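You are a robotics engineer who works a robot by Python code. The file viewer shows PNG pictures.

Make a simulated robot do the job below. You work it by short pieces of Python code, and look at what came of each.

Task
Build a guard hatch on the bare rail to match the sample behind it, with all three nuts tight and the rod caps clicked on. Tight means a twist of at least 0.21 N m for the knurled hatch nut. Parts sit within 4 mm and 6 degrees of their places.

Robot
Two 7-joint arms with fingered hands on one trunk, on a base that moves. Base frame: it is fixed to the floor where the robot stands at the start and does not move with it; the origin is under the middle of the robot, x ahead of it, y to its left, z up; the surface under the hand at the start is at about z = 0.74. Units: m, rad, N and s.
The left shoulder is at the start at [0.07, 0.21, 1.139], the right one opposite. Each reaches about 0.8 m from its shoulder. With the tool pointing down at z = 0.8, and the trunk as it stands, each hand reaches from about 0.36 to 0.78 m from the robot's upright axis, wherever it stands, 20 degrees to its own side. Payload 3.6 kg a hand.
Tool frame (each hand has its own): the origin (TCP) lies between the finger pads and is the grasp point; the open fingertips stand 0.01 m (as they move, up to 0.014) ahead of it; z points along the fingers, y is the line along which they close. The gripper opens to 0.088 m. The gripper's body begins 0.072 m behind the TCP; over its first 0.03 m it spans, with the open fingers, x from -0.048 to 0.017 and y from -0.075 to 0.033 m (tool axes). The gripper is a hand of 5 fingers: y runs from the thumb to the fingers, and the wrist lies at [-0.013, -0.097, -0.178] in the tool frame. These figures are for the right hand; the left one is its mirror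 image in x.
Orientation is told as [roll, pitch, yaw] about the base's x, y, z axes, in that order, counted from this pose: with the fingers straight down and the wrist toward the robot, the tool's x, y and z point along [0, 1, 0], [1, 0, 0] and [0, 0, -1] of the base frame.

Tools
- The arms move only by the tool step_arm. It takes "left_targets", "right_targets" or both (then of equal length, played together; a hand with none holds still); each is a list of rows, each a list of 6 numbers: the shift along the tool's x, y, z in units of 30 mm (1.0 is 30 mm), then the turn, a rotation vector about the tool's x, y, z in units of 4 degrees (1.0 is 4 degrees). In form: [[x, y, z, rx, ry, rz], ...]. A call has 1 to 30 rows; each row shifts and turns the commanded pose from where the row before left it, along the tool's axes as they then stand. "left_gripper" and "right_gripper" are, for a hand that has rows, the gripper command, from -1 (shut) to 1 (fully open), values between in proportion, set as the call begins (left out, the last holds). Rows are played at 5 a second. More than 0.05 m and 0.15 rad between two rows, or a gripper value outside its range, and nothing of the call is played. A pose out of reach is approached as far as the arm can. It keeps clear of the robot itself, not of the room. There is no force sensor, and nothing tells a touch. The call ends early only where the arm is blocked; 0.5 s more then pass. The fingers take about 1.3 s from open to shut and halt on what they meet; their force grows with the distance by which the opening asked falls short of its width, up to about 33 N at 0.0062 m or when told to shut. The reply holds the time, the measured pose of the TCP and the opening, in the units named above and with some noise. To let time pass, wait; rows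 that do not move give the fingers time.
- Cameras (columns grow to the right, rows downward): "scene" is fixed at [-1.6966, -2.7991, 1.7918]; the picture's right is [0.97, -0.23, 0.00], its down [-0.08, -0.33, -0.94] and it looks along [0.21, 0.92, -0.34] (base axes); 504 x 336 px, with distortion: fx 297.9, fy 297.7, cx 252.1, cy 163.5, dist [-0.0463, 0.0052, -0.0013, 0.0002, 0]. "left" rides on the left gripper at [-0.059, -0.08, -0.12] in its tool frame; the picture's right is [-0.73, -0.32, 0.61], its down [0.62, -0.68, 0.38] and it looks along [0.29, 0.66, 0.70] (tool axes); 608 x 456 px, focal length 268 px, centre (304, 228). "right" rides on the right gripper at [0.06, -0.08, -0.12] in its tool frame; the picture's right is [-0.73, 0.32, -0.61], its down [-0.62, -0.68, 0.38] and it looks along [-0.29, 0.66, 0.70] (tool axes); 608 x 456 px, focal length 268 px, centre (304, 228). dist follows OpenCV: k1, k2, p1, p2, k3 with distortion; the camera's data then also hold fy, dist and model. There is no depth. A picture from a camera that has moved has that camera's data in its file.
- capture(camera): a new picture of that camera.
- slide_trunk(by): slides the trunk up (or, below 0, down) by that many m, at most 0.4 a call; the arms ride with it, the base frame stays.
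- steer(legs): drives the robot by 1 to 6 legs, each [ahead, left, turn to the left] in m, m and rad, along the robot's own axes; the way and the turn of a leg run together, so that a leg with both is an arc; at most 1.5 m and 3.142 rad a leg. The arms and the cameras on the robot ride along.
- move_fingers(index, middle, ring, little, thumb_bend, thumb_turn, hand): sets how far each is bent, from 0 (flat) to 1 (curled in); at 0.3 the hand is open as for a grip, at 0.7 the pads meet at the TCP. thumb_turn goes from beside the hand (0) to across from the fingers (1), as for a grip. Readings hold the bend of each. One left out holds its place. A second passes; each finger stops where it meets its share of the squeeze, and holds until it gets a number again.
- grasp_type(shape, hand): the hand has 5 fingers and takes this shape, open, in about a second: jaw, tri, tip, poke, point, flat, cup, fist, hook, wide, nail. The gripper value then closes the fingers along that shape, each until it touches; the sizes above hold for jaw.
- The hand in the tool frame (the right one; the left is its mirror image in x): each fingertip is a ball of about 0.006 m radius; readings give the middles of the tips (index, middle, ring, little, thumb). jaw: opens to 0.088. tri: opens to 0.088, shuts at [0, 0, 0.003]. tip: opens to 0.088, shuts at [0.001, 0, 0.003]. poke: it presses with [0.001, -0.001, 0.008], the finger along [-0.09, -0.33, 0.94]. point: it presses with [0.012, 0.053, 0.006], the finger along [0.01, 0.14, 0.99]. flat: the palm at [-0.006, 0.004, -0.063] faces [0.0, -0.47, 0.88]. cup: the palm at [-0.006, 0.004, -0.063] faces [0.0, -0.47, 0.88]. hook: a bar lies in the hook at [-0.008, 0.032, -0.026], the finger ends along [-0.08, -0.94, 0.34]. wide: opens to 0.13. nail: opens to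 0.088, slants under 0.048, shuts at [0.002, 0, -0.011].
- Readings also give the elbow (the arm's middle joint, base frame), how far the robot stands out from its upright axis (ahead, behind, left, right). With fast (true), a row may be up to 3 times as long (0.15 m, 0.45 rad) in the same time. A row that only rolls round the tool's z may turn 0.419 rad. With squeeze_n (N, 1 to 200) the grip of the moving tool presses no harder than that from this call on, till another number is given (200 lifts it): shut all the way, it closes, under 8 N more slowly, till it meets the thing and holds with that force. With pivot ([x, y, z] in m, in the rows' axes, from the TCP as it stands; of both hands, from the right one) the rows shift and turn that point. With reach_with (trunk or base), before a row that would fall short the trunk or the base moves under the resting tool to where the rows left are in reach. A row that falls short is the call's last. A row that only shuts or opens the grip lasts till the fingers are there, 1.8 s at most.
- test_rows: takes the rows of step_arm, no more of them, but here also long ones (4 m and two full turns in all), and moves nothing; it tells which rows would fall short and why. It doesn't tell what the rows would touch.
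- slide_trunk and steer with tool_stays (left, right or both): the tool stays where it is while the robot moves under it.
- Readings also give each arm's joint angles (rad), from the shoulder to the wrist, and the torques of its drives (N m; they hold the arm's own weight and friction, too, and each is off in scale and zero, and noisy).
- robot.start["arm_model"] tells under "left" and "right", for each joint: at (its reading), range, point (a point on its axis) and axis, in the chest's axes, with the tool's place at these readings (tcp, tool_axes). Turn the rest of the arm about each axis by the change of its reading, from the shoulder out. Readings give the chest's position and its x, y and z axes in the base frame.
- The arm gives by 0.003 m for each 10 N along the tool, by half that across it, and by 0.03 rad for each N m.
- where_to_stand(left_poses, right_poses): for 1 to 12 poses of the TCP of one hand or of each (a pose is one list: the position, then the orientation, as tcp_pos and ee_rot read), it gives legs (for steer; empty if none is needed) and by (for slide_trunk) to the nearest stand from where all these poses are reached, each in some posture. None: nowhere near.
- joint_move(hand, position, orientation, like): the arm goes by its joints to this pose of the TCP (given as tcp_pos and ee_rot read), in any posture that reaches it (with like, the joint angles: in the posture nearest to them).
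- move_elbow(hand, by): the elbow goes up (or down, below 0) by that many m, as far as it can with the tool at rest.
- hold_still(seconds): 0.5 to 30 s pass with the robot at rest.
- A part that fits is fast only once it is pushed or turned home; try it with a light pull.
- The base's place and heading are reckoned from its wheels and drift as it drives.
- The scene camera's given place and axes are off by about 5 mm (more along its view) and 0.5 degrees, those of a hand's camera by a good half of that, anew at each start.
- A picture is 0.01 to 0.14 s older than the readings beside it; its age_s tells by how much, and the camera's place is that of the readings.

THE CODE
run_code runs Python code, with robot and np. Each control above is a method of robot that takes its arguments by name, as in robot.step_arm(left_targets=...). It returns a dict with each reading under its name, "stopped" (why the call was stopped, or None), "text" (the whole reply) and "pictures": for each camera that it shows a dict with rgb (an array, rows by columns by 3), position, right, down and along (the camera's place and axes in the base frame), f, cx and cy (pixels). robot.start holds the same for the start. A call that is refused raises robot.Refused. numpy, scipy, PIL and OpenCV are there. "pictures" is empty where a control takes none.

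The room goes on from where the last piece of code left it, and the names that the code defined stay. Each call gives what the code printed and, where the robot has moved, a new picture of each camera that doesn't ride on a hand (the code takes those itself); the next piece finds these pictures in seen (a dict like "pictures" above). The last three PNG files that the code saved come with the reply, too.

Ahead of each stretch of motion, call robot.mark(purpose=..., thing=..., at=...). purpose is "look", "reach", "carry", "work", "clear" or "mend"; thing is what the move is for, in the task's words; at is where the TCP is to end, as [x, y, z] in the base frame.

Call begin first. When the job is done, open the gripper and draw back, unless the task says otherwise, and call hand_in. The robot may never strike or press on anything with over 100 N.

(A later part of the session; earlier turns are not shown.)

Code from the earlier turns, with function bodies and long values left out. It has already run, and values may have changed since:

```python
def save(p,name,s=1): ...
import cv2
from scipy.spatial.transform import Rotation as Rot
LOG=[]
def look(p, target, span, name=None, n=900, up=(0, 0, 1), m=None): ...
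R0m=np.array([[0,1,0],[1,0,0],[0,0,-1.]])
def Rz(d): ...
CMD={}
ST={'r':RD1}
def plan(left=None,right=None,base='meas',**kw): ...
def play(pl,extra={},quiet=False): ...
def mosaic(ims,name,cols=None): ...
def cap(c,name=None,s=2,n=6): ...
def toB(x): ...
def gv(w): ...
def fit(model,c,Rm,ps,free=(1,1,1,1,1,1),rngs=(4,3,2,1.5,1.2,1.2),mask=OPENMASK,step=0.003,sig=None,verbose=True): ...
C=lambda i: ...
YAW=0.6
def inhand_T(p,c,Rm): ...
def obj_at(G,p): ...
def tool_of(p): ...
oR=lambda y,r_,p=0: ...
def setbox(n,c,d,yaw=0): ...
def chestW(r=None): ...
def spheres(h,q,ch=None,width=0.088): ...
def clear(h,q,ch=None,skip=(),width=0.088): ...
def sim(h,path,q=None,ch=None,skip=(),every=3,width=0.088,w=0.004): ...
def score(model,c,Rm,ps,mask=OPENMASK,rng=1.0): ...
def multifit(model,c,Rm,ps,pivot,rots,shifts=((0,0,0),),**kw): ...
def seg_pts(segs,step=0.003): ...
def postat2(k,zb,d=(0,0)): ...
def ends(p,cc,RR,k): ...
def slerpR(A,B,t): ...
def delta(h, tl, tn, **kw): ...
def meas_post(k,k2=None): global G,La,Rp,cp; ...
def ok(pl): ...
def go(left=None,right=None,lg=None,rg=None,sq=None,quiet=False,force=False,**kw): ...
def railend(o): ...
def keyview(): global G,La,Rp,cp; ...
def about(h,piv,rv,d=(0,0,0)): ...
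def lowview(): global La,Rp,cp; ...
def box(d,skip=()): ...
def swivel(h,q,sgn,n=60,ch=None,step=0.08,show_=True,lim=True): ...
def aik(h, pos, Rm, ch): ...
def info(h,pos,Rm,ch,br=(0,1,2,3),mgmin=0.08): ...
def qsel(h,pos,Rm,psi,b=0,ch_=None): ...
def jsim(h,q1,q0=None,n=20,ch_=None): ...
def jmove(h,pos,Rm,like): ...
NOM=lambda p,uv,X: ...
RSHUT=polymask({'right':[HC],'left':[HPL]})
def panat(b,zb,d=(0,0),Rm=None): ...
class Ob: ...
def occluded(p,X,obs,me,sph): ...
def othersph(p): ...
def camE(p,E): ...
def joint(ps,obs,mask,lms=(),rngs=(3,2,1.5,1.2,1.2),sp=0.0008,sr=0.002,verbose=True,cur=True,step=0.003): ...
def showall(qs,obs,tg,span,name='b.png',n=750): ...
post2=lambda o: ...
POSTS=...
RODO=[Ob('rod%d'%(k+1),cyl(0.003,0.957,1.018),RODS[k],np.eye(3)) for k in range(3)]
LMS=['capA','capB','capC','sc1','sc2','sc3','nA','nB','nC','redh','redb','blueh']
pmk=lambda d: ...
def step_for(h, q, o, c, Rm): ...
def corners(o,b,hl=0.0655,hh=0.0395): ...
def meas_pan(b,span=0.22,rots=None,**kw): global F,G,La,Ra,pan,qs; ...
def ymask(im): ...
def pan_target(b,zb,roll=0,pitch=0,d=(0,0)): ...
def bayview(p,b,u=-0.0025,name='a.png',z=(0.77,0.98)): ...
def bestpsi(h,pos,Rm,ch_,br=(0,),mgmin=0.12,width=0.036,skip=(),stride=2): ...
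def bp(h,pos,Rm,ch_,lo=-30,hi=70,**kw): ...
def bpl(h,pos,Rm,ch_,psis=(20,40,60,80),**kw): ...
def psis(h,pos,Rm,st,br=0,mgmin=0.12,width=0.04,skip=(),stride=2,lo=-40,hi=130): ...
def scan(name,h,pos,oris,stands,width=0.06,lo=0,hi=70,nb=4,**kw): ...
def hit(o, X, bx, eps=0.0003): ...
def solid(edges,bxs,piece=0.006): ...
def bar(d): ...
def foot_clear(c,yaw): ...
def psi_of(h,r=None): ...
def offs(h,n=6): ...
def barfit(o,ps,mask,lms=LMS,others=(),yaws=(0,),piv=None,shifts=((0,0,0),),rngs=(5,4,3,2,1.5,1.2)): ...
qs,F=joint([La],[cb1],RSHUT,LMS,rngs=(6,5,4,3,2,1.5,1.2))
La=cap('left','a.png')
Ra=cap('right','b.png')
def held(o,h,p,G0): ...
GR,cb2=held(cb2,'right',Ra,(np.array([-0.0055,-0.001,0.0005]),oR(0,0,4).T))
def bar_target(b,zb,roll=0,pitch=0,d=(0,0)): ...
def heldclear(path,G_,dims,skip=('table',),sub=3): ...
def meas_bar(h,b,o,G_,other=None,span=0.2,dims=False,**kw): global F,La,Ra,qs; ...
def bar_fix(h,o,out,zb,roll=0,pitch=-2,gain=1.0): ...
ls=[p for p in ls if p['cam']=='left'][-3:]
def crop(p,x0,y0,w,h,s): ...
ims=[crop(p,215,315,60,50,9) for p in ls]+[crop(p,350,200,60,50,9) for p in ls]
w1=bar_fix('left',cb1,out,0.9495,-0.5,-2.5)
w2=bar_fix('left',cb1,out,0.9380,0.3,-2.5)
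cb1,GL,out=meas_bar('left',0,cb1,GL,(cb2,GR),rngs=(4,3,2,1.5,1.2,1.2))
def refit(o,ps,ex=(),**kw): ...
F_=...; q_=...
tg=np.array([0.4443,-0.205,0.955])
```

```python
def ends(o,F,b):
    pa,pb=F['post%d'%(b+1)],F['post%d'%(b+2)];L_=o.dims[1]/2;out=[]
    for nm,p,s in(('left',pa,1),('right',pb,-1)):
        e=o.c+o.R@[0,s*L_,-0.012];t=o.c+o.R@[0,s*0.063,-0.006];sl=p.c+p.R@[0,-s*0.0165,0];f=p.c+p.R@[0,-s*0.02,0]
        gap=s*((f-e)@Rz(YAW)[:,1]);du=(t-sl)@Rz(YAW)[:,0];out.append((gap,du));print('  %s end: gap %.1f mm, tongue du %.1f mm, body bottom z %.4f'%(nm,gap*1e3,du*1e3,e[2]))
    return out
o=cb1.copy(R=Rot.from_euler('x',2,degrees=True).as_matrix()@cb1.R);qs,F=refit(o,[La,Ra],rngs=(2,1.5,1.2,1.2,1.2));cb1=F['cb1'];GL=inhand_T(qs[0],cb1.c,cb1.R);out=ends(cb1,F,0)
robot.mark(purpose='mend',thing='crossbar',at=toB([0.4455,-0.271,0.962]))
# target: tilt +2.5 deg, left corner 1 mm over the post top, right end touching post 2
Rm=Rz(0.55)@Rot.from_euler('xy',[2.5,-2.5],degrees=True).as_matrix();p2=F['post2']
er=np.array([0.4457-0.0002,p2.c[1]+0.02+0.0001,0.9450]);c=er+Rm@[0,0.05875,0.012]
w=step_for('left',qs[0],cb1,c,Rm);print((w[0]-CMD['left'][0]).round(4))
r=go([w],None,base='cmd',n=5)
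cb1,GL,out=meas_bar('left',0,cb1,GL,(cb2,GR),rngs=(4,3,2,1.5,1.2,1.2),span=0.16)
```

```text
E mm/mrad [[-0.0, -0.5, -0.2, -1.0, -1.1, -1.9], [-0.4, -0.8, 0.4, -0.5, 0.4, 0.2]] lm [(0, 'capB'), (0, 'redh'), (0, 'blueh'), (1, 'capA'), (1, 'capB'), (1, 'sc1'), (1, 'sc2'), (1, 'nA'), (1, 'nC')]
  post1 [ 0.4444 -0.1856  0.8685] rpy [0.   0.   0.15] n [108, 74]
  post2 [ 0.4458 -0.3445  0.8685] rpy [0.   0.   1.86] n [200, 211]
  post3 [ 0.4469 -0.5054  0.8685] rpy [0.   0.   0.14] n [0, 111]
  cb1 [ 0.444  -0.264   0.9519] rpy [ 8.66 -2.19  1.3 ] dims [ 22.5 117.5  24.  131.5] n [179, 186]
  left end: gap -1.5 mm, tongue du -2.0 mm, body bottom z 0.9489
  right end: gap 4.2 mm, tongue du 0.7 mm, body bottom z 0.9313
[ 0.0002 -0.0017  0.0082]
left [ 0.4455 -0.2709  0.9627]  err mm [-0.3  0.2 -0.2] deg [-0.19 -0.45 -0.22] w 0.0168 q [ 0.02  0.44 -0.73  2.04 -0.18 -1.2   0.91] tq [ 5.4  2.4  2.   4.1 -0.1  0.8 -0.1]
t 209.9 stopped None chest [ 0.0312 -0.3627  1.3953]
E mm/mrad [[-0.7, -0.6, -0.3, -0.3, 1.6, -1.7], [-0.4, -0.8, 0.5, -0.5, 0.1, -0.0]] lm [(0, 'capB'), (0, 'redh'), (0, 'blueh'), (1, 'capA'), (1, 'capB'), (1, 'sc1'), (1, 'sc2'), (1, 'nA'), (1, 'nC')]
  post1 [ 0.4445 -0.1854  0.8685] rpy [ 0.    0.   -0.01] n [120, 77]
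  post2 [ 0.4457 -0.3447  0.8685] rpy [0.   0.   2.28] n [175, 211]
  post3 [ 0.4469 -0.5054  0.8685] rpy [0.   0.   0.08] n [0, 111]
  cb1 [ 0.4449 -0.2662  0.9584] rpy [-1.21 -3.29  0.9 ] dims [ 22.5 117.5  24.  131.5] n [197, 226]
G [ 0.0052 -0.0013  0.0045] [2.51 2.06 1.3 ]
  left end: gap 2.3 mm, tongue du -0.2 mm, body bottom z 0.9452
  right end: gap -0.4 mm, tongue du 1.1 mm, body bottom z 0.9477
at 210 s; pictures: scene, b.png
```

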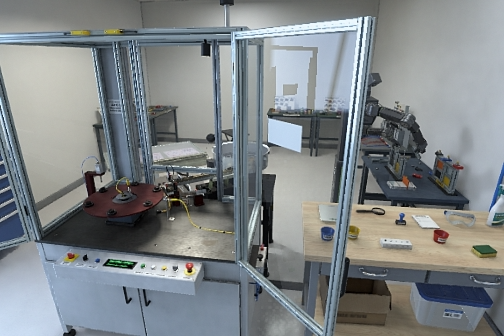

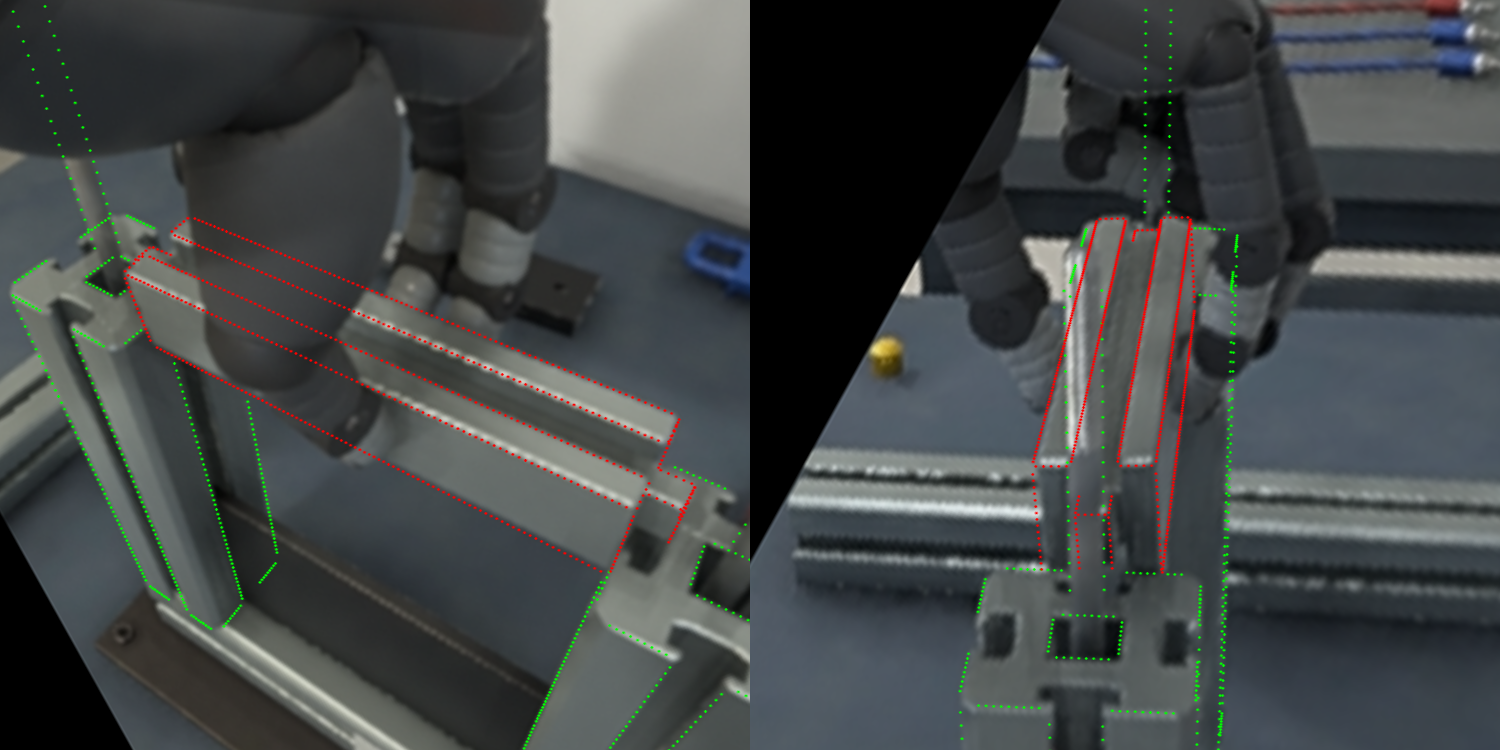

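```python
w1=bar_fix('left',cb1,out,0.9465,-0.6,-3,gain=0.9);w2=bar_fix('left',cb1,out,0.9345,0.3,-3,gain=0.9)
robot.mark(purpose='carry',thing='crossbar',at=toB(w2[0]))
pl=plan([w1,w2],None,base='cmd',n=5,smooth=0,ease=False)
P_=pl['left'];st=CMD['left'];P_=[st,w1,w1]+[(w1[0]+(w2[0]-w1[0])*t,slerpR(w1[1],w2[1],t)) for t in(0.25,0.5,0.75,1)]
r=play({'left':P_})
cb1,GL,out=meas_bar('left',0,cb1,GL,(cb2,GR),rngs=(4,3,2,1.5,1.2,1.2),span=0.16)
```

```text
step mm [-0.4  1.1  0. ] [ 0.6  0.3 -0.5]
step mm [ -0.4   0.9 -12.1] [ 1.5   0.31 -0.45]
left [ 0.4445 -0.2707  0.9514]  err mm [-0.9 -0.4  0.6] deg [-0.35 -0.34 -0.15] w 0.0177 q [ 0.02  0.43 -0.74  2.   -0.2  -1.18  0.9 ] tq [ 4.6  2.4  1.8  3.6 -0.2  0.6 -0.1]
t 211.7 stopped None chest [ 0.0311 -0.3626  1.3952]
E mm/mrad [[-1.1, -0.3, 0.6, -0.7, 2.5, -2.4], [-0.6, -0.8, 0.7, -0.3, -0.3, -0.3]] lm [(0, 'capB'), (0, 'blueh'), (1, 'capA'), (1, 'capB'), (1, 'sc1'), (1, 'sc2'), (1, 'nA'), (1, 'nC')]
  post1 [ 0.4443 -0.1856  0.8685] rpy [0.   0.   0.16] n [114, 71]
  post2 [ 0.4456 -0.3448  0.8685] rpy [0.   0.   2.47] n [193, 217]
  post3 [ 0.4468 -0.5052  0.8685] rpy [0.   0.   0.02] n [0, 112]
  cb1 [ 0.4427 -0.2649  0.9492] rpy [ 0.75 -2.5   0.42] dims [ 22.5 117.5  24.  131.5] n [79, 147]
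G [ 0.0054 -0.0029  0.0019] [3.17 2.41 1.26]
  left end: gap 0.4 mm, tongue du -2.0 mm, body bottom z 0.9380
  right end: gap 1.4 mm, tongue du -1.4 mm, body bottom z 0.9365
at 212 s; pictures: scene, b.png
```

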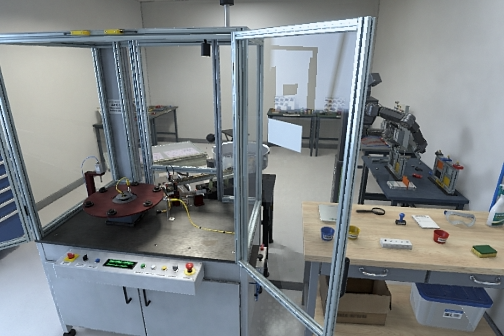

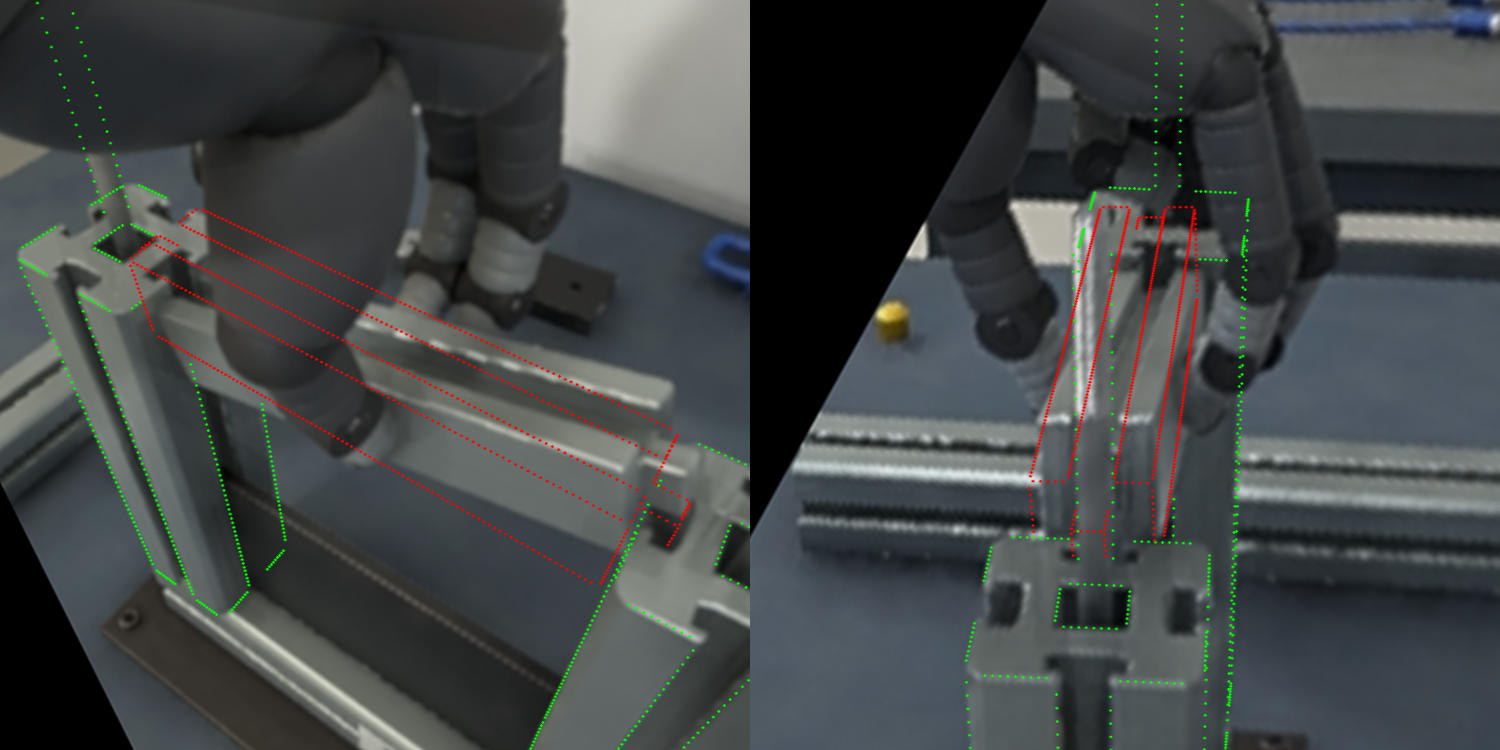

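```python
def refit_multi(o,ps,piv,rolls):
    best=[]
    for dr in rolls:
        Q=Rot.from_euler('x',dr,degrees=True).as_matrix();c=piv+Q@(o.c-piv);Rm=Q@o.R
        c,Rm=fit(o.model(),c,Rm,ps,mask=RSHUT,rngs=(3,2,1.5,1.2),verbose=False)[:2];best.append((score(o.model(),c,Rm,ps,mask=RSHUT),dr,c,Rm))
    best.sort(key=lambda x:-x[0]);print([(round(b[0]),b[1]) for b in best]);return o.copy(c=best[0][2],R=best[0][3])
o=refit_multi(cb1,qs,tool_of(qs[0])[0],(-8,-10,-12,-14,-16))
qs,F=refit(o.copy(dsig=np.array([.001]*4)),[La,Ra],rngs=(2,1.5,1.2,1.2,1.2));cb1=F['cb1'];GL=inhand_T(qs[0],cb1.c,cb1.R);out=ends(cb1,F,0)
for s in(1,-1): print('top corner',(cb1.c+cb1.R@[0,s*cb1.dims[1]/2,0.012]).round(4),'tongue tip top/bot',(cb1.c+cb1.R@[0,s*cb1.dims[3]/2,0.006]).round(4),(cb1.c+cb1.R@[0,s*cb1.dims[3]/2,-0.006]).round(4))
tg=np.array([0.4458,-0.325,0.955])
mosaic([look(qs[0],tg,0.06,n=700,up=(1e-3,0,1))['rgb'],look(qs[1],tg,0.06,n=700,up=(1e-3,0,1))['rgb']],'a.png')
showall(qs,list(F.values()),tg,0.06,'b.png',n=700)
showall(qs,list(F.values()),np.array([0.4443,-0.205,0.94]),0.06,'c.png',n=700)
```

```text
[(271, -12), (268, -16), (267, -14), (218, -10), (199, -8)]
E mm/mrad [[-1.1, -0.1, 0.5, -0.1, 2.3, -1.9], [-0.4, -0.9, 0.5, -0.4, -0.3, -0.4]] lm [(0, 'capB'), (0, 'blueh'), (1, 'capA'), (1, 'capB'), (1, 'sc1'), (1, 'sc2'), (1, 'nA'), (1, 'nC')]
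  post1 [ 0.4444 -0.1855  0.8685] rpy [0.   0.   0.17] n [126, 81]
  post2 [ 0.4455 -0.3448  0.8685] rpy [0.   0.   2.48] n [182, 214]
  post3 [ 0.4468 -0.5053  0.8685] rpy [0.   0.   0.02] n [0, 112]
  cb1 [ 0.4442 -0.2657  0.946 ] rpy [-13.55  -4.16   0.54] dims [ 21.7 117.2  23.4 131.6] n [205, 230]
  left end: gap 6.0 mm, tongue du 0.6 mm, body bottom z 0.9207
  right end: gap -0.6 mm, tongue du -0.7 mm, body bottom z 0.9481
top corner [ 0.4438 -0.2059  0.944 ] tongue tip top/bot [ 0.4443 -0.2003  0.9364] [ 0.4452 -0.2031  0.9248]
top corner [ 0.4429 -0.3198  0.9713] tongue tip top/bot [ 0.4433 -0.3283  0.9672] [ 0.4441 -0.3311  0.9556]
at 212 s; pictures: a.png, b.png, c.png
```

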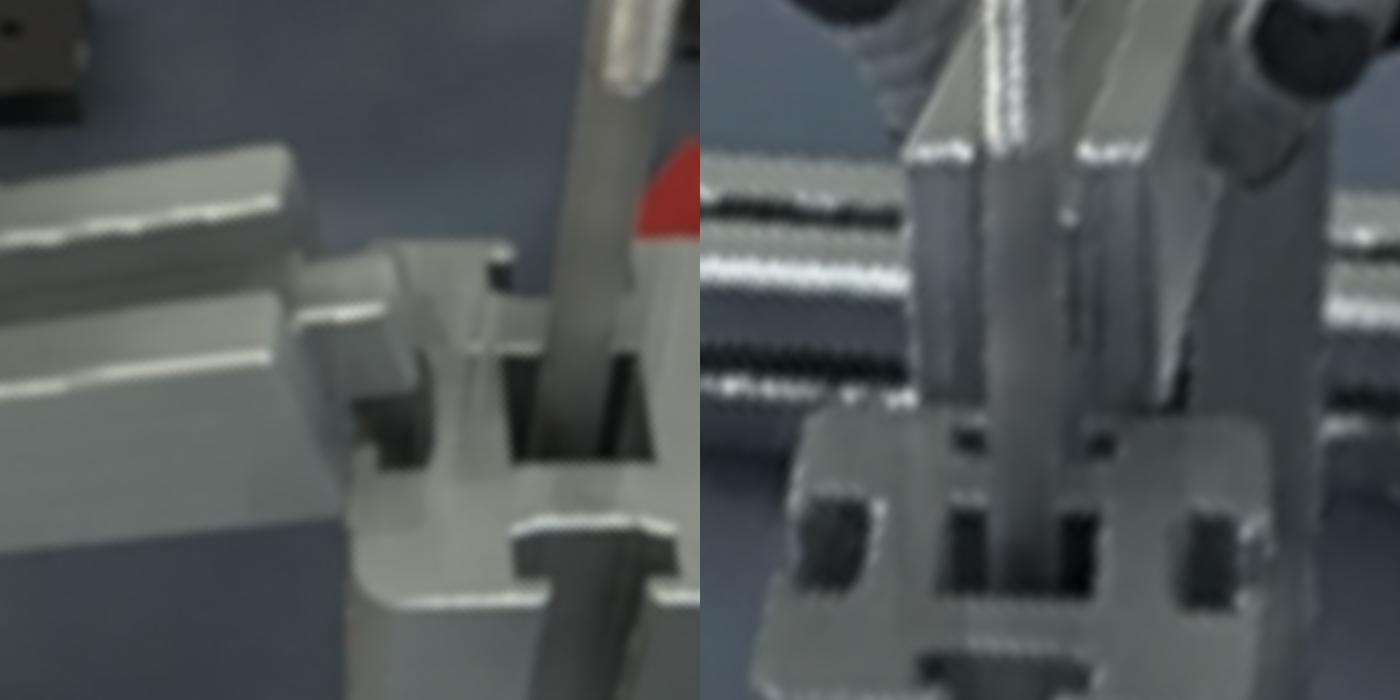

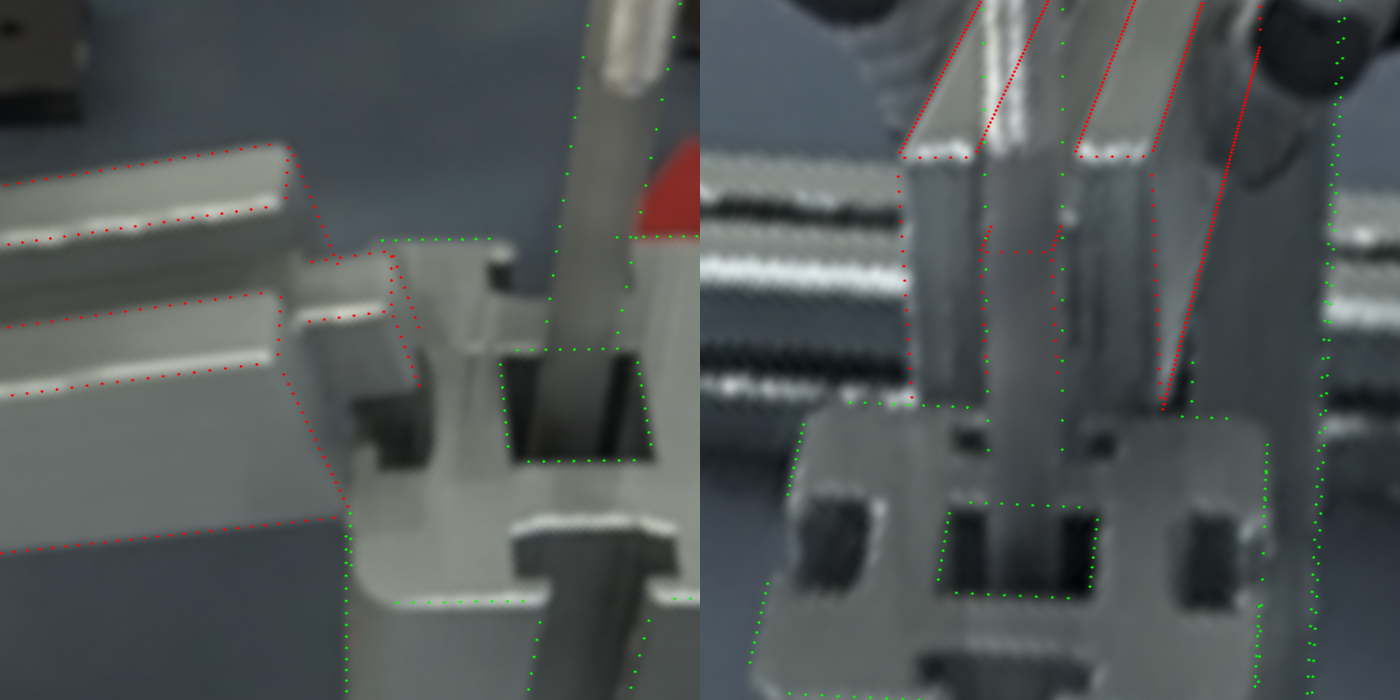

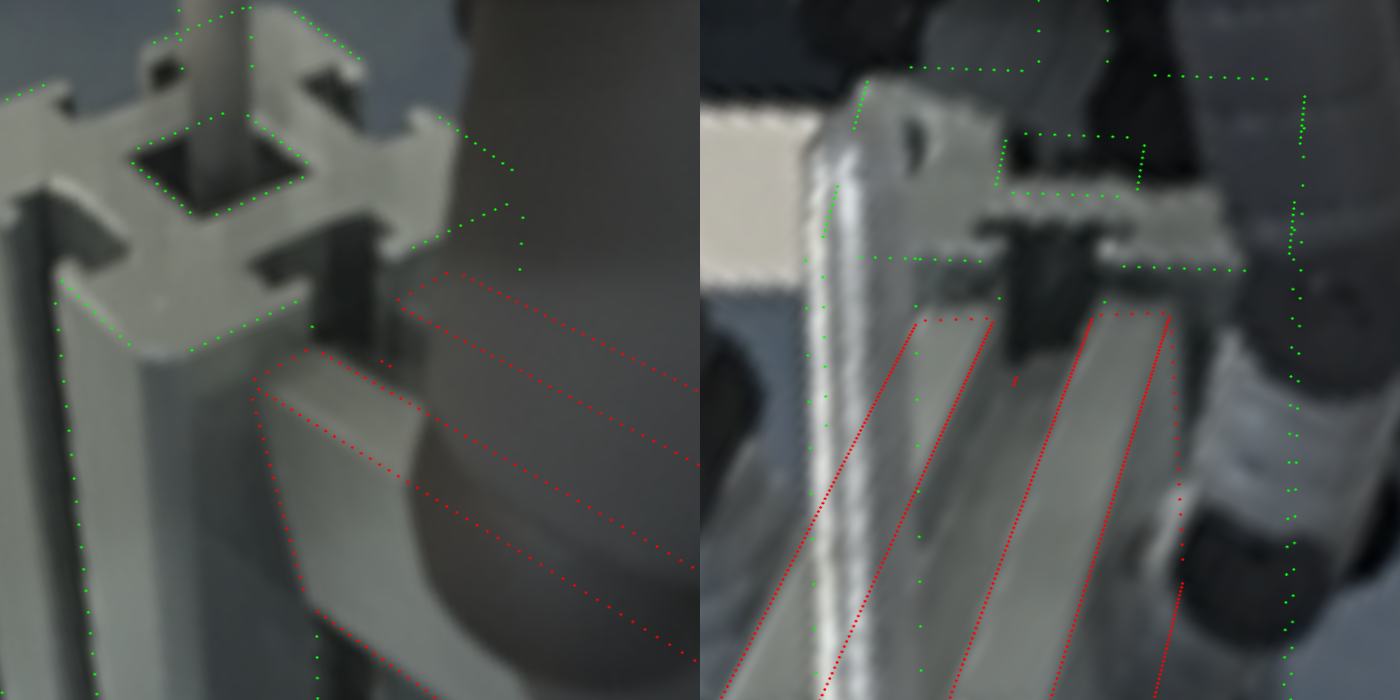

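```python
cb1=cb1.copy(dims=np.array((0.0225,0.1175,0.024,0.1315)),dsig=None)
f1=F['post1'].c[1]-0.02
def bar_state(th,zr,inter,u=0.4450,pitch=-4,yaw=0.55):
    # th<0: left end low; zr: right bottom corner height; left end touches post 1 (plus interference)
    Rm=Rz(yaw)@Rot.from_euler('xy',[th,pitch],degrees=True).as_matrix();c=np.array([u,0,zr])+Rm@[0,0.05875,0.012]
    c[0]=u+0.006*Rm[0,2];P=np.array([c+Rm@[0,0.05875,z] for z in np.linspace(-0.012,0.012,49)]);P=P[P[:,2]<=0.9486] if (P[:,2]<=0.9486).any() else P[:1]
    c[1]+=f1+inter-P[:,1].max();return c,Rm
W_=[step_for('left',qs[0],cb1,*bar_state(*a)) for a in((-11,0.9492,-0.0003),(-8,0.950,-0.0002),(-5.5,0.9505,0.0002),(-3.5,0.9508,0.0007),(-3,0.9508,0.0010))]
for w in W_: print((w[0]-CMD['left'][0]).round(4))
pl={'left':[CMD['left']]+W_};print(ok(pl));sim('left',pl['left'],width=0.025,every=5)
robot.mark(purpose='mend',thing='crossbar',at=toB(W_[-1][0]))
assert ok(pl)
r=play(pl)
def meas_bar2(h,b,o,G_,other,rolls=(-6,-3,0,3,6),span=0.16):
    global Ra,La,qs,F
    Ra=cap('right');La=cap('left');ps=[La,Ra] if h=='left' else [Ra,La]
    c,Rm=obj_at(G_,ps[0]);o=refit_multi(o.copy(c=c,R=Rm),ps,tool_of(ps[0])[0],rolls);ex=[]
    if other is not None:
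        c,Rm=obj_at(other[1],ps[1]);ex=[other[0].copy(c=c,R=Rm,free=np.zeros(6,bool),occ=(0.028,0.138,0.03),w=0.001,dsig=None)]
    qs,F=refit(o,ps,ex,rngs=(2.5,2,1.5,1.2,1.2));o=F[o.name];G_=inhand_T(qs[0],o.c,o.R)
    print('G',G_[0].round(4),Rot.from_matrix(R0m@G_[1]).as_euler('xyz',degrees=True).round(2));out=ends(o,F,b)
    showall(qs,[x for x in F.values() if x.w>0.01],o.c,span);return o,G_,out
cb1,GL,out=meas_bar2('left',0,cb1,GL,(cb2,GR))
```

```text
[0.0004 0.0001 0.0035]
[0.0004 0.0009 0.0072]
[0.0004 0.0015 0.0101]
[0.0004 0.0018 0.0123]
[0.0004 0.002  0.0128]
True
0 [ 0.445 -0.27   0.951] q [ 0.03  0.42 -0.74  1.99 -0.2  -1.19  0.9 ] err 0.000 elbow [ 0.13 -0.04  1.11] (0.033, 'rod1', 'kn')
5 [ 0.446 -0.268  0.964] q [ 0.02  0.3  -0.73  1.99 -0.36 -1.36  0.73] err 0.000 elbow [ 0.13 -0.08  1.1 ] (0.044, 'post2', 'fing')
worst [((0.033, 'kn', 0), 'rod1'), ((0.04, 'fing', 0), 'post2'), ((0.047, 'kn', 4), 'rod2'), ((0.048, 'fing', 0), 'post1')]
left [ 0.4451 -0.2692  0.964 ]  err mm [-0.8 -1.   0.5] deg [-0.34 -0.25 -0.28] w 0.0173 q [ 0.04  0.34 -0.77  2.   -0.34 -1.37  0.79] tq [ 4.8  0.5  1.9  3.9 -0.3  0.5 -0.2]
t 213.4 stopped None chest [ 0.0305 -0.3628  1.3954]
[(328, 3), (328, 6), (303, 0), (230, -3), (219, -6)]
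E mm/mrad [[-0.7, -1.0, 0.4, -2.1, -1.6, -1.2], [-0.5, -0.9, 0.5, -0.7, 0.4, -0.1]] lm [(0, 'capB'), (0, 'redh'), (1, 'capA'), (1, 'capB'), (1, 'sc1'), (1, 'sc2'), (1, 'nA'), (1, 'nC')]
  post1 [ 0.4441 -0.1847  0.8685] rpy [0.   0.   0.38] n [113, 69]
  post2 [ 0.4457 -0.3452  0.8685] rpy [0.   0.   2.41] n [198, 209]
  post3 [ 0.4468 -0.5053  0.8685] rpy [0. 0. 0.] n [0, 108]
  cb1 [ 0.4452 -0.2627  0.9603] rpy [ 2.98 -3.32  0.36] dims [ 22.5 117.5  24.  131.5] n [208, 222]
G [ 0.0055 -0.0012  0.0052] [-5.39  1.42  1.01]
  left end: gap -1.2 mm, tongue du 0.8 mm, body bottom z 0.9514
  right end: gap 4.4 mm, tongue du 1.2 mm, body bottom z 0.9453
at 213 s; pictures: scene, b.png
```

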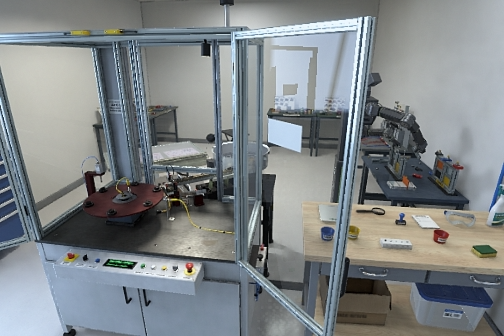

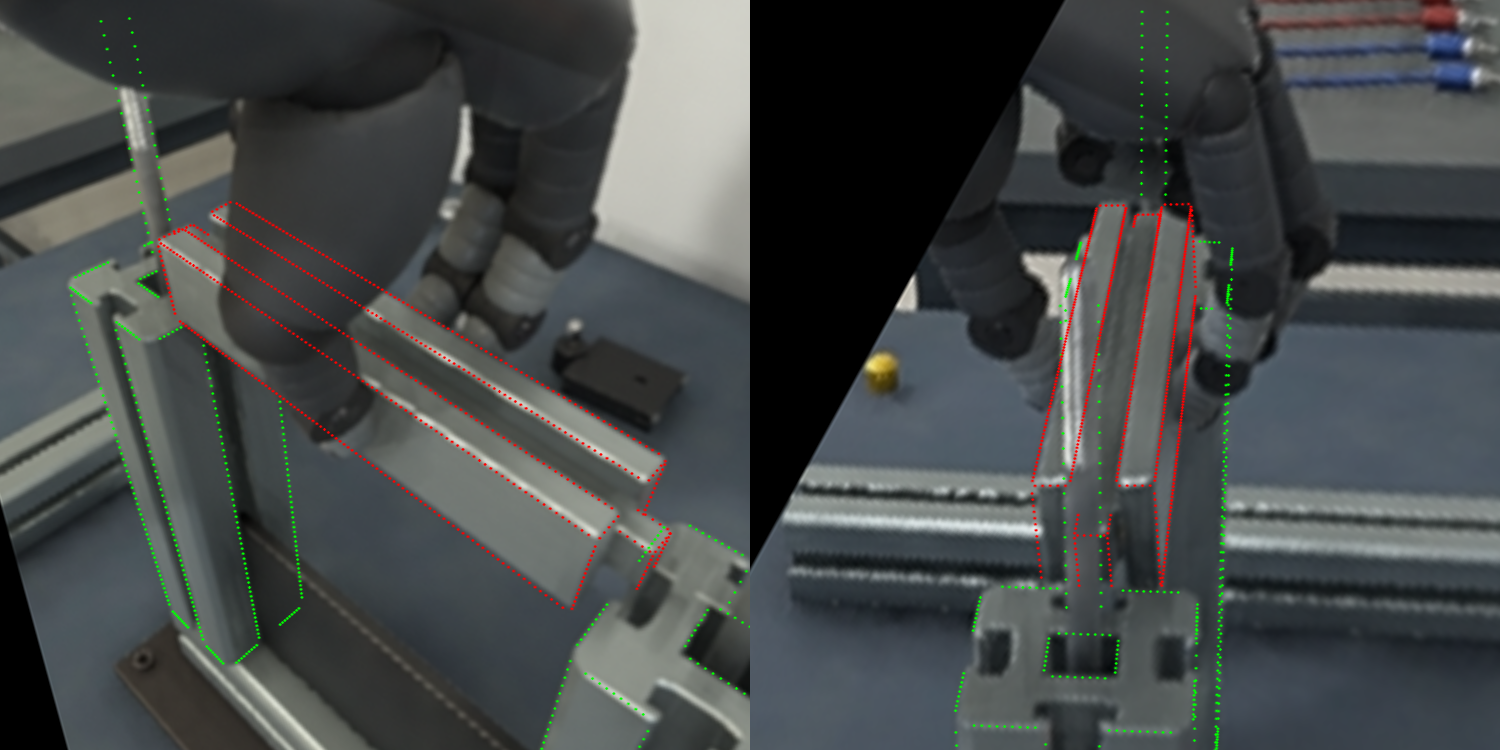

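```python
w=bar_fix('left',cb1,out,0.9475,2.0,-3.3)
r=go([w],None,base='cmd',n=2)
cb1,GL,out=meas_bar2('left',0,cb1,GL,(cb2,GR),rolls=(-3,0,3))
```

```text
step mm [-1.  -2.6 -0.7] [-0.98  0.02 -0.27]
left [ 0.4459 -0.2709  0.9634]  err mm [ 1.  -0.   0.6] deg [-0.29 -0.27 -0.  ] w 0.0166 q [ 0.    0.3  -0.71  2.   -0.36 -1.34  0.74] tq [ 4.6  0.8  1.8  4.4 -0.2  0.6 -0.1]
t 214.6 stopped None chest [ 0.0305 -0.3628  1.395 ]
[(237, 0), (232, 3), (208, -3)]
E mm/mrad [[0.2, 0.7, -1.2, -1.1, -1.7, -0.7], [-0.1, -0.1, 0.2, 0.4, -0.2, -1.6]] lm [(0, 'capB'), (0, 'nB'), (0, 'redh'), (1, 'capA'), (1, 'capB'), (1, 'sc1'), (1, 'sc2'), (1, 'nA'), (1, 'nC')]
  post1 [ 0.4444 -0.1854  0.8685] rpy [0.   0.   0.44] n [121, 86]
  post2 [ 0.4457 -0.3445  0.8685] rpy [0.  0.  2.3] n [201, 211]
  post3 [ 0.4466 -0.5049  0.8685] rpy [ 0.    0.   -0.01] n [0, 112]
  cb1 [ 0.4437 -0.2651  0.9587] rpy [ 1.57 -2.47 -1.9 ] dims [ 22.5 117.5  24.  131.5] n [185, 206]
G [ 0.0049 -0.0013  0.0058] [-6.06  2.   -1.35]
  left end: gap 0.6 mm, tongue du 1.5 mm, body bottom z 0.9483
  right end: gap 1.1 mm, tongue du -3.0 mm, body bottom z 0.9451
at 215 s; pictures: scene, b.png
```

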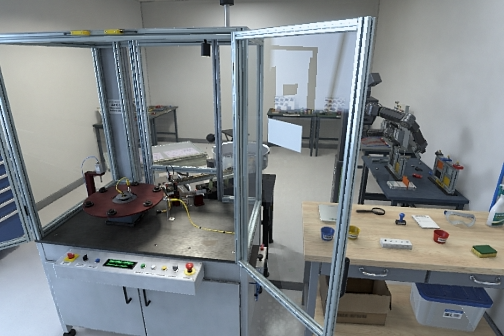

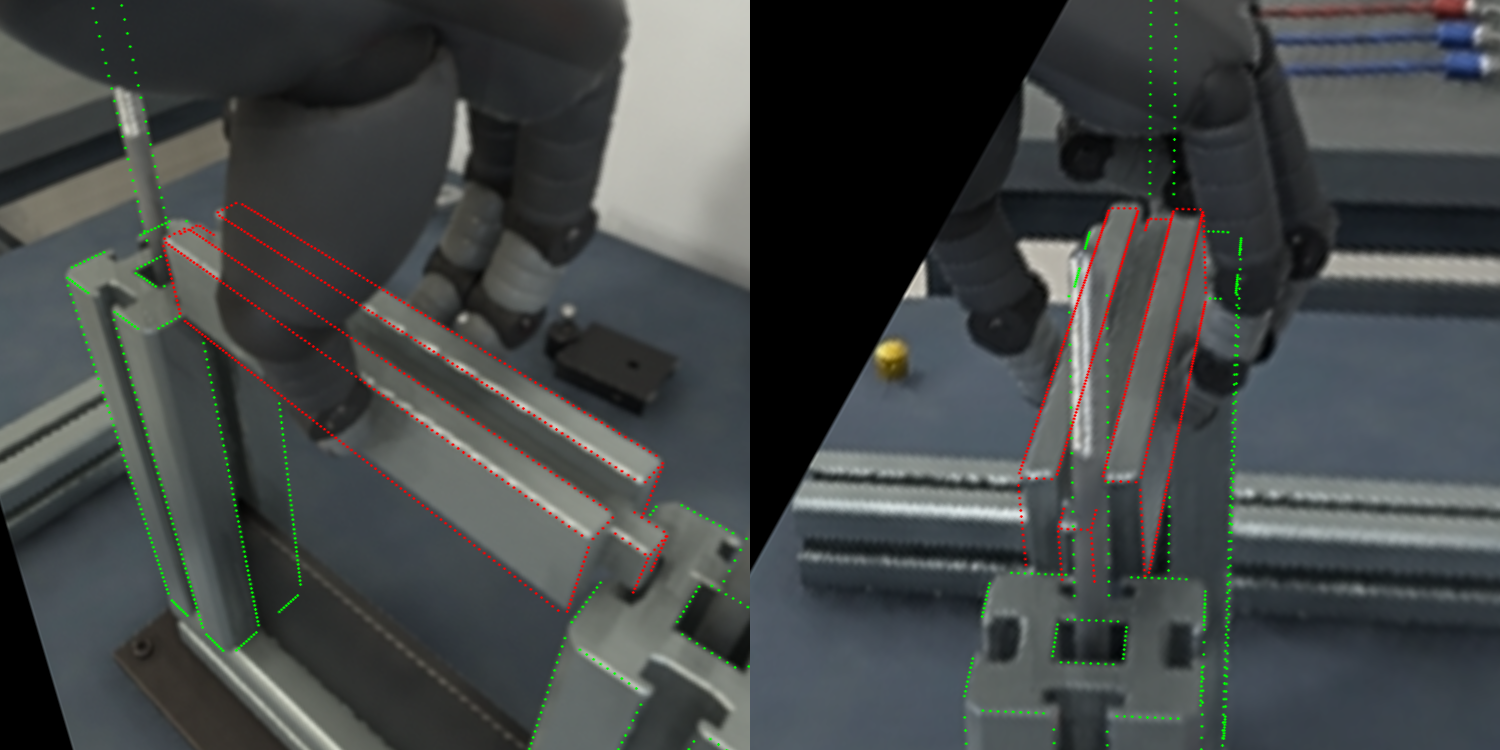

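```python
for k in range(3):
    cb1,GL,out=meas_bar2('left',0,cb1,GL,(cb2,GR),rolls=(0,))
print(ST['r']['left_fingertips'],ST['r']['left_bend'])
tg=np.array([0.4443,-0.205,0.95]);tg2=np.array([0.4458,-0.325,0.95])
mosaic([look(qs[0],tg,0.05,n=600,up=(1e-3,0,1))['rgb'],look(qs[0],tg2,0.05,n=600,up=(1e-3,0,1))['rgb'],look(qs[1],tg2,0.05,n=600,up=(1e-3,0,1))['rgb']],'a.png')
```

```text
[(297, 0)]
E mm/mrad [[0.2, 0.7, -1.1, -1.1, -1.7, -0.8], [-0.1, -0.2, 0.2, 0.4, -0.3, -1.8]] lm [(0, 'capB'), (0, 'nB'), (0, 'redh'), (1, 'capA'), (1, 'capB'), (1, 'sc1'), (1, 'sc2'), (1, 'nA'), (1, 'nC')]
  post1 [ 0.4444 -0.1855  0.8685] rpy [0.   0.   0.42] n [121, 86]
  post2 [ 0.4457 -0.3445  0.8685] rpy [0.   0.   2.28] n [202, 211]
  post3 [ 0.4466 -0.5049  0.8685] rpy [ 0.    0.   -0.03] n [0, 111]
  cb1 [ 0.4437 -0.2651  0.9587] rpy [ 1.53 -2.34 -1.87] dims [ 22.5 117.5  24.  131.5] n [183, 203]
G [ 0.0049 -0.0013  0.0058] [-6.1   2.13 -1.34]
  left end: gap 0.6 mm, tongue du 1.4 mm, body bottom z 0.9483
  right end: gap 1.1 mm, tongue du -3.1 mm, body bottom z 0.9451
[(296, 0)]
E mm/mrad [[0.2, 0.7, -1.1, -1.1, -1.7, -0.7], [-0.1, -0.2, 0.2, 0.4, -0.3, -1.7]] lm [(0, 'capB'), (0, 'nB'), (0, 'redh'), (1, 'capA'), (1, 'capB'), (1, 'sc1'), (1, 'sc2'), (1, 'nA'), (1, 'nC')]
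  post1 [ 0.4444 -0.1855  0.8685] rpy [0.   0.   0.41] n [122, 86]
  post2 [ 0.4457 -0.3445  0.8685] rpy [0.   0.   2.29] n [205, 210]
  post3 [ 0.4466 -0.5049  0.8685] rpy [ 0.    0.   -0.03] n [0, 112]
  cb1 [ 0.4437 -0.2651  0.9587] rpy [ 1.53 -2.31 -1.88] dims [ 22.5 117.5  24.  131.5] n [183, 203]
G [ 0.0049 -0.0014  0.0058] [-6.1   2.16 -1.35]
  left end: gap 0.6 mm, tongue du 1.4 mm, body bottom z 0.9483
  right end: gap 1.1 mm, tongue du -3.1 mm, body bottom z 0.9452
[(297, 0)]
E mm/mrad [[0.2, 0.7, -1.2, -1.1, -1.7, -0.7], [-0.1, -0.1, 0.2, 0.4, -0.3, -1.7]] lm [(0, 'capB'), (0, 'nB'), (0, 'redh'), (1, 'capA'), (1, 'capB'), (1, 'sc1'), (1, 'sc2'), (1, 'nA'), (1, 'nC')]
  post1 [ 0.4444 -0.1855  0.8685] rpy [0.   0.   0.42] n [120, 86]
  post2 [ 0.4457 -0.3445  0.8685] rpy [0.  0.  2.3] n [201, 213]
  post3 [ 0.4466 -0.5049  0.8685] rpy [ 0.    0.   -0.02] n [0, 112]
  cb1 [ 0.4437 -0.2651  0.9587] rpy [ 1.53 -2.36 -1.87] dims [ 22.5 117.5  24.  131.5] n [183, 204]
G [ 0.0049 -0.0013  0.0058] [-6.09  2.1  -1.34]
  left end: gap 0.6 mm, tongue du 1.5 mm, body bottom z 0.9483
  right end: gap 1.1 mm, tongue du -3.0 mm, body bottom z 0.9451
[[-0.0064, 0.0139, 0.0037], [0.0074, 0.0146, 0.0026], [0.0212, -0.004, -0.0545], [0.0314, -0.0055, -0.0589], [0.0001, -0.0158, 0.003]] [0.63, 0.63, 1.0, 1.0, 0.62, 1.0]
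at 215 s; pictures: b.png, a.png
```

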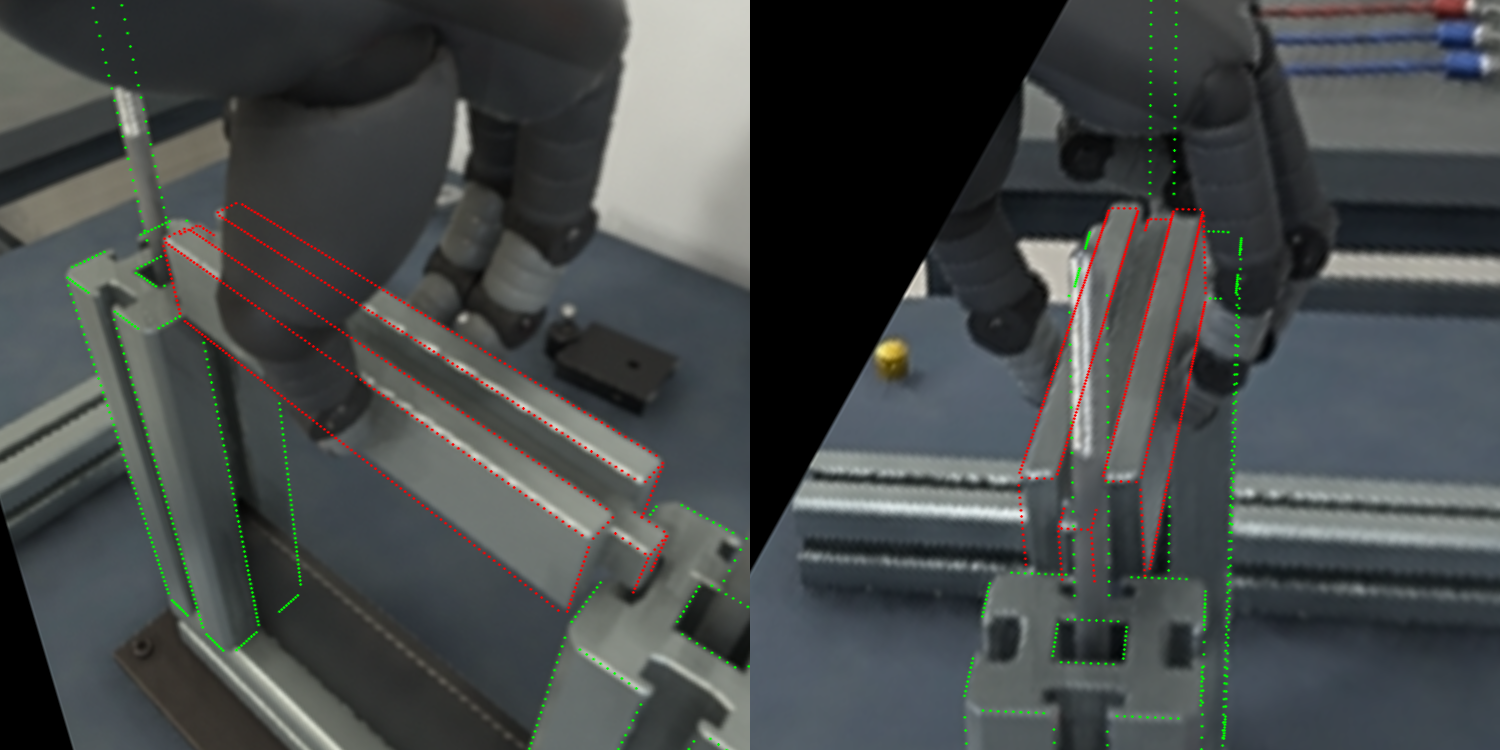

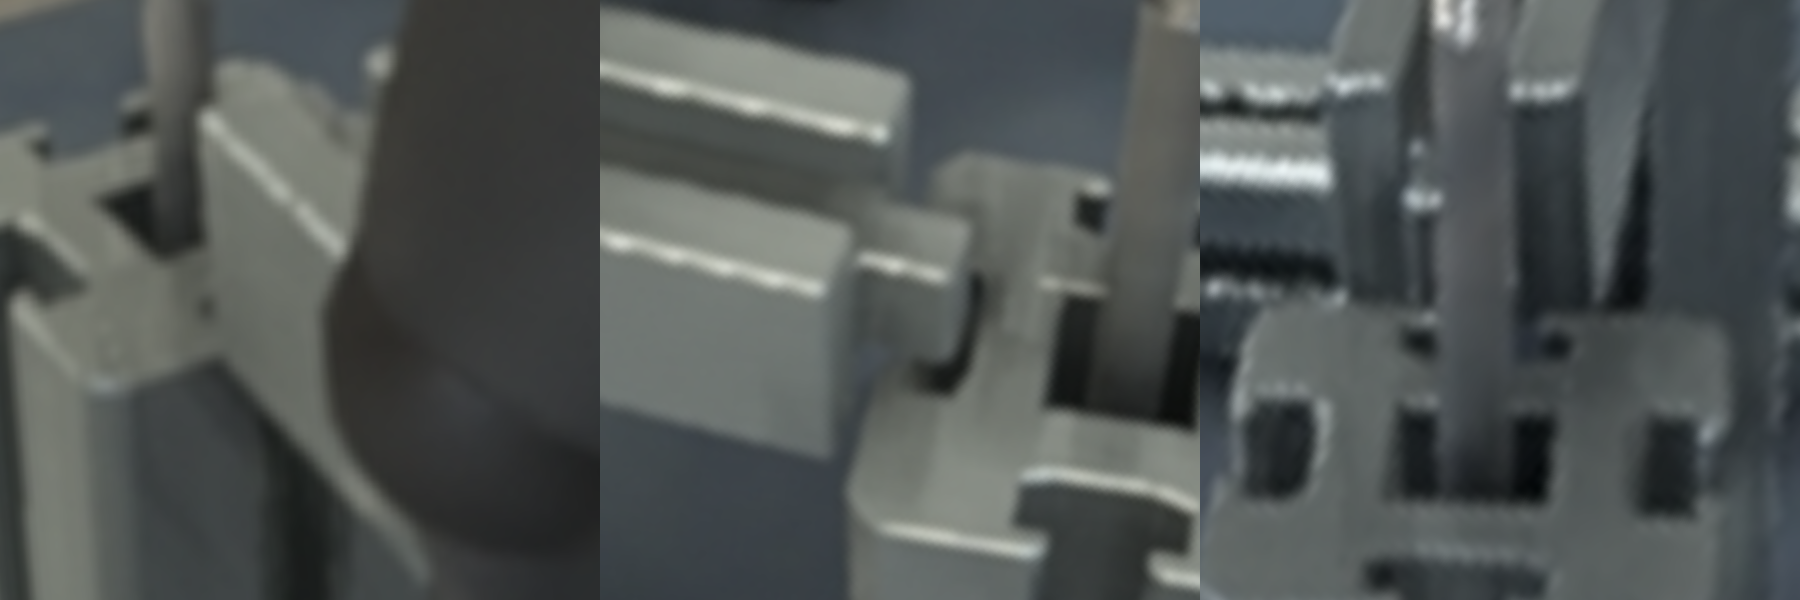

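```python
p0,R0_=CMD['left']
r=go([(p0+[0.0003,-0.0004,0.0008],R0_)],None,base='cmd',n=3,lg=gv(0.0188))
print(r['left_fingertips'],r['left_bend'])
cb1,GL,out=meas_bar2('left',0,cb1,GL,(cb2,GR),rolls=(-3,0,3))
```

```text
left [ 0.4447 -0.2722  0.9629]  err mm [-0.5 -0.9 -0.8] deg [-0.25 -0.33 -0.  ] w 0.0188 q [-0.05  0.23 -0.64  2.   -0.39 -1.31  0.65] tq [ 3.8  0.2  1.   3.6 -0.2  0.4 -0.1]
t 215.8 stopped None chest [ 0.0303 -0.363   1.3955]
[[-0.0066, 0.0143, 0.0032], [0.0076, 0.0145, 0.0031], [0.0212, -0.004, -0.0545], [0.0309, -0.0065, -0.0593], [0.0004, -0.0162, 0.0032]] [0.62, 0.62, 1.0, 1.0, 0.62, 1.0]
[(117, 3), (112, -3), (110, 0)]
E mm/mrad [[-0.7, -0.4, 0.5, -1.5, -0.6, -3.3], [-0.7, -0.4, 0.4, 0.6, -0.3, -1.5]] lm [(0, 'capB'), (0, 'redh'), (1, 'capA'), (1, 'capB'), (1, 'sc1'), (1, 'sc2'), (1, 'nA'), (1, 'nC')]
  post1 [ 0.4438 -0.1846  0.8685] rpy [ 0.    0.   -0.77] n [105, 79]
  post2 [ 0.4455 -0.3461  0.8685] rpy [ 0.    0.   -2.27] n [124, 246]
  post3 [ 0.4464 -0.5047  0.8685] rpy [0.  0.  0.1] n [0, 107]
  cb1 [ 0.4443 -0.2662  0.9586] rpy [ 6.22 -5.15 -3.38] dims [ 22.5 117.5  24.  131.5] n [46, 129]
G [ 0.0048 -0.0015  0.0051] [-1.42 -0.82 -2.55]
  left end: gap 2.1 mm, tongue du 4.4 mm, body bottom z 0.9530
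  right end: gap 2.9 mm, tongue du -4.4 mm, body bottom z 0.9403
at 216 s; pictures: scene, b.png
```

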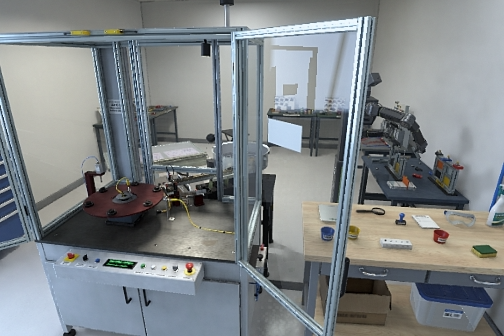

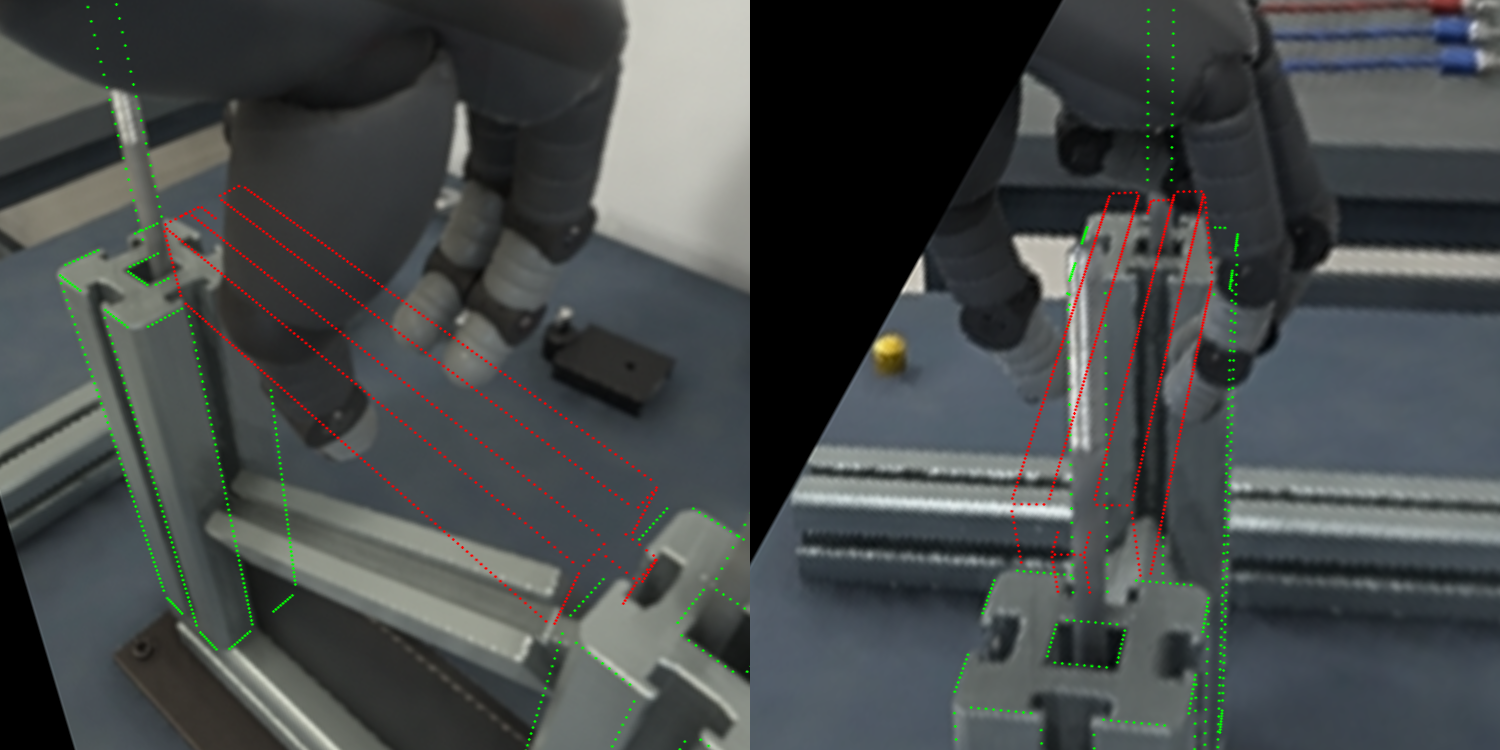

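```python
tg=np.array([0.445,-0.275,0.88])
mosaic([look(La,tg,0.22,n=800,up=(1e-3,0,1))['rgb'],look(Ra,tg,0.22,n=800,up=(1e-3,0,1))['rgb']],'a.png')
save(La,'b.png',2);save(Ra,'c.png',2)
```

```text
at 216 s; pictures: a.png, b.png, c.png
```

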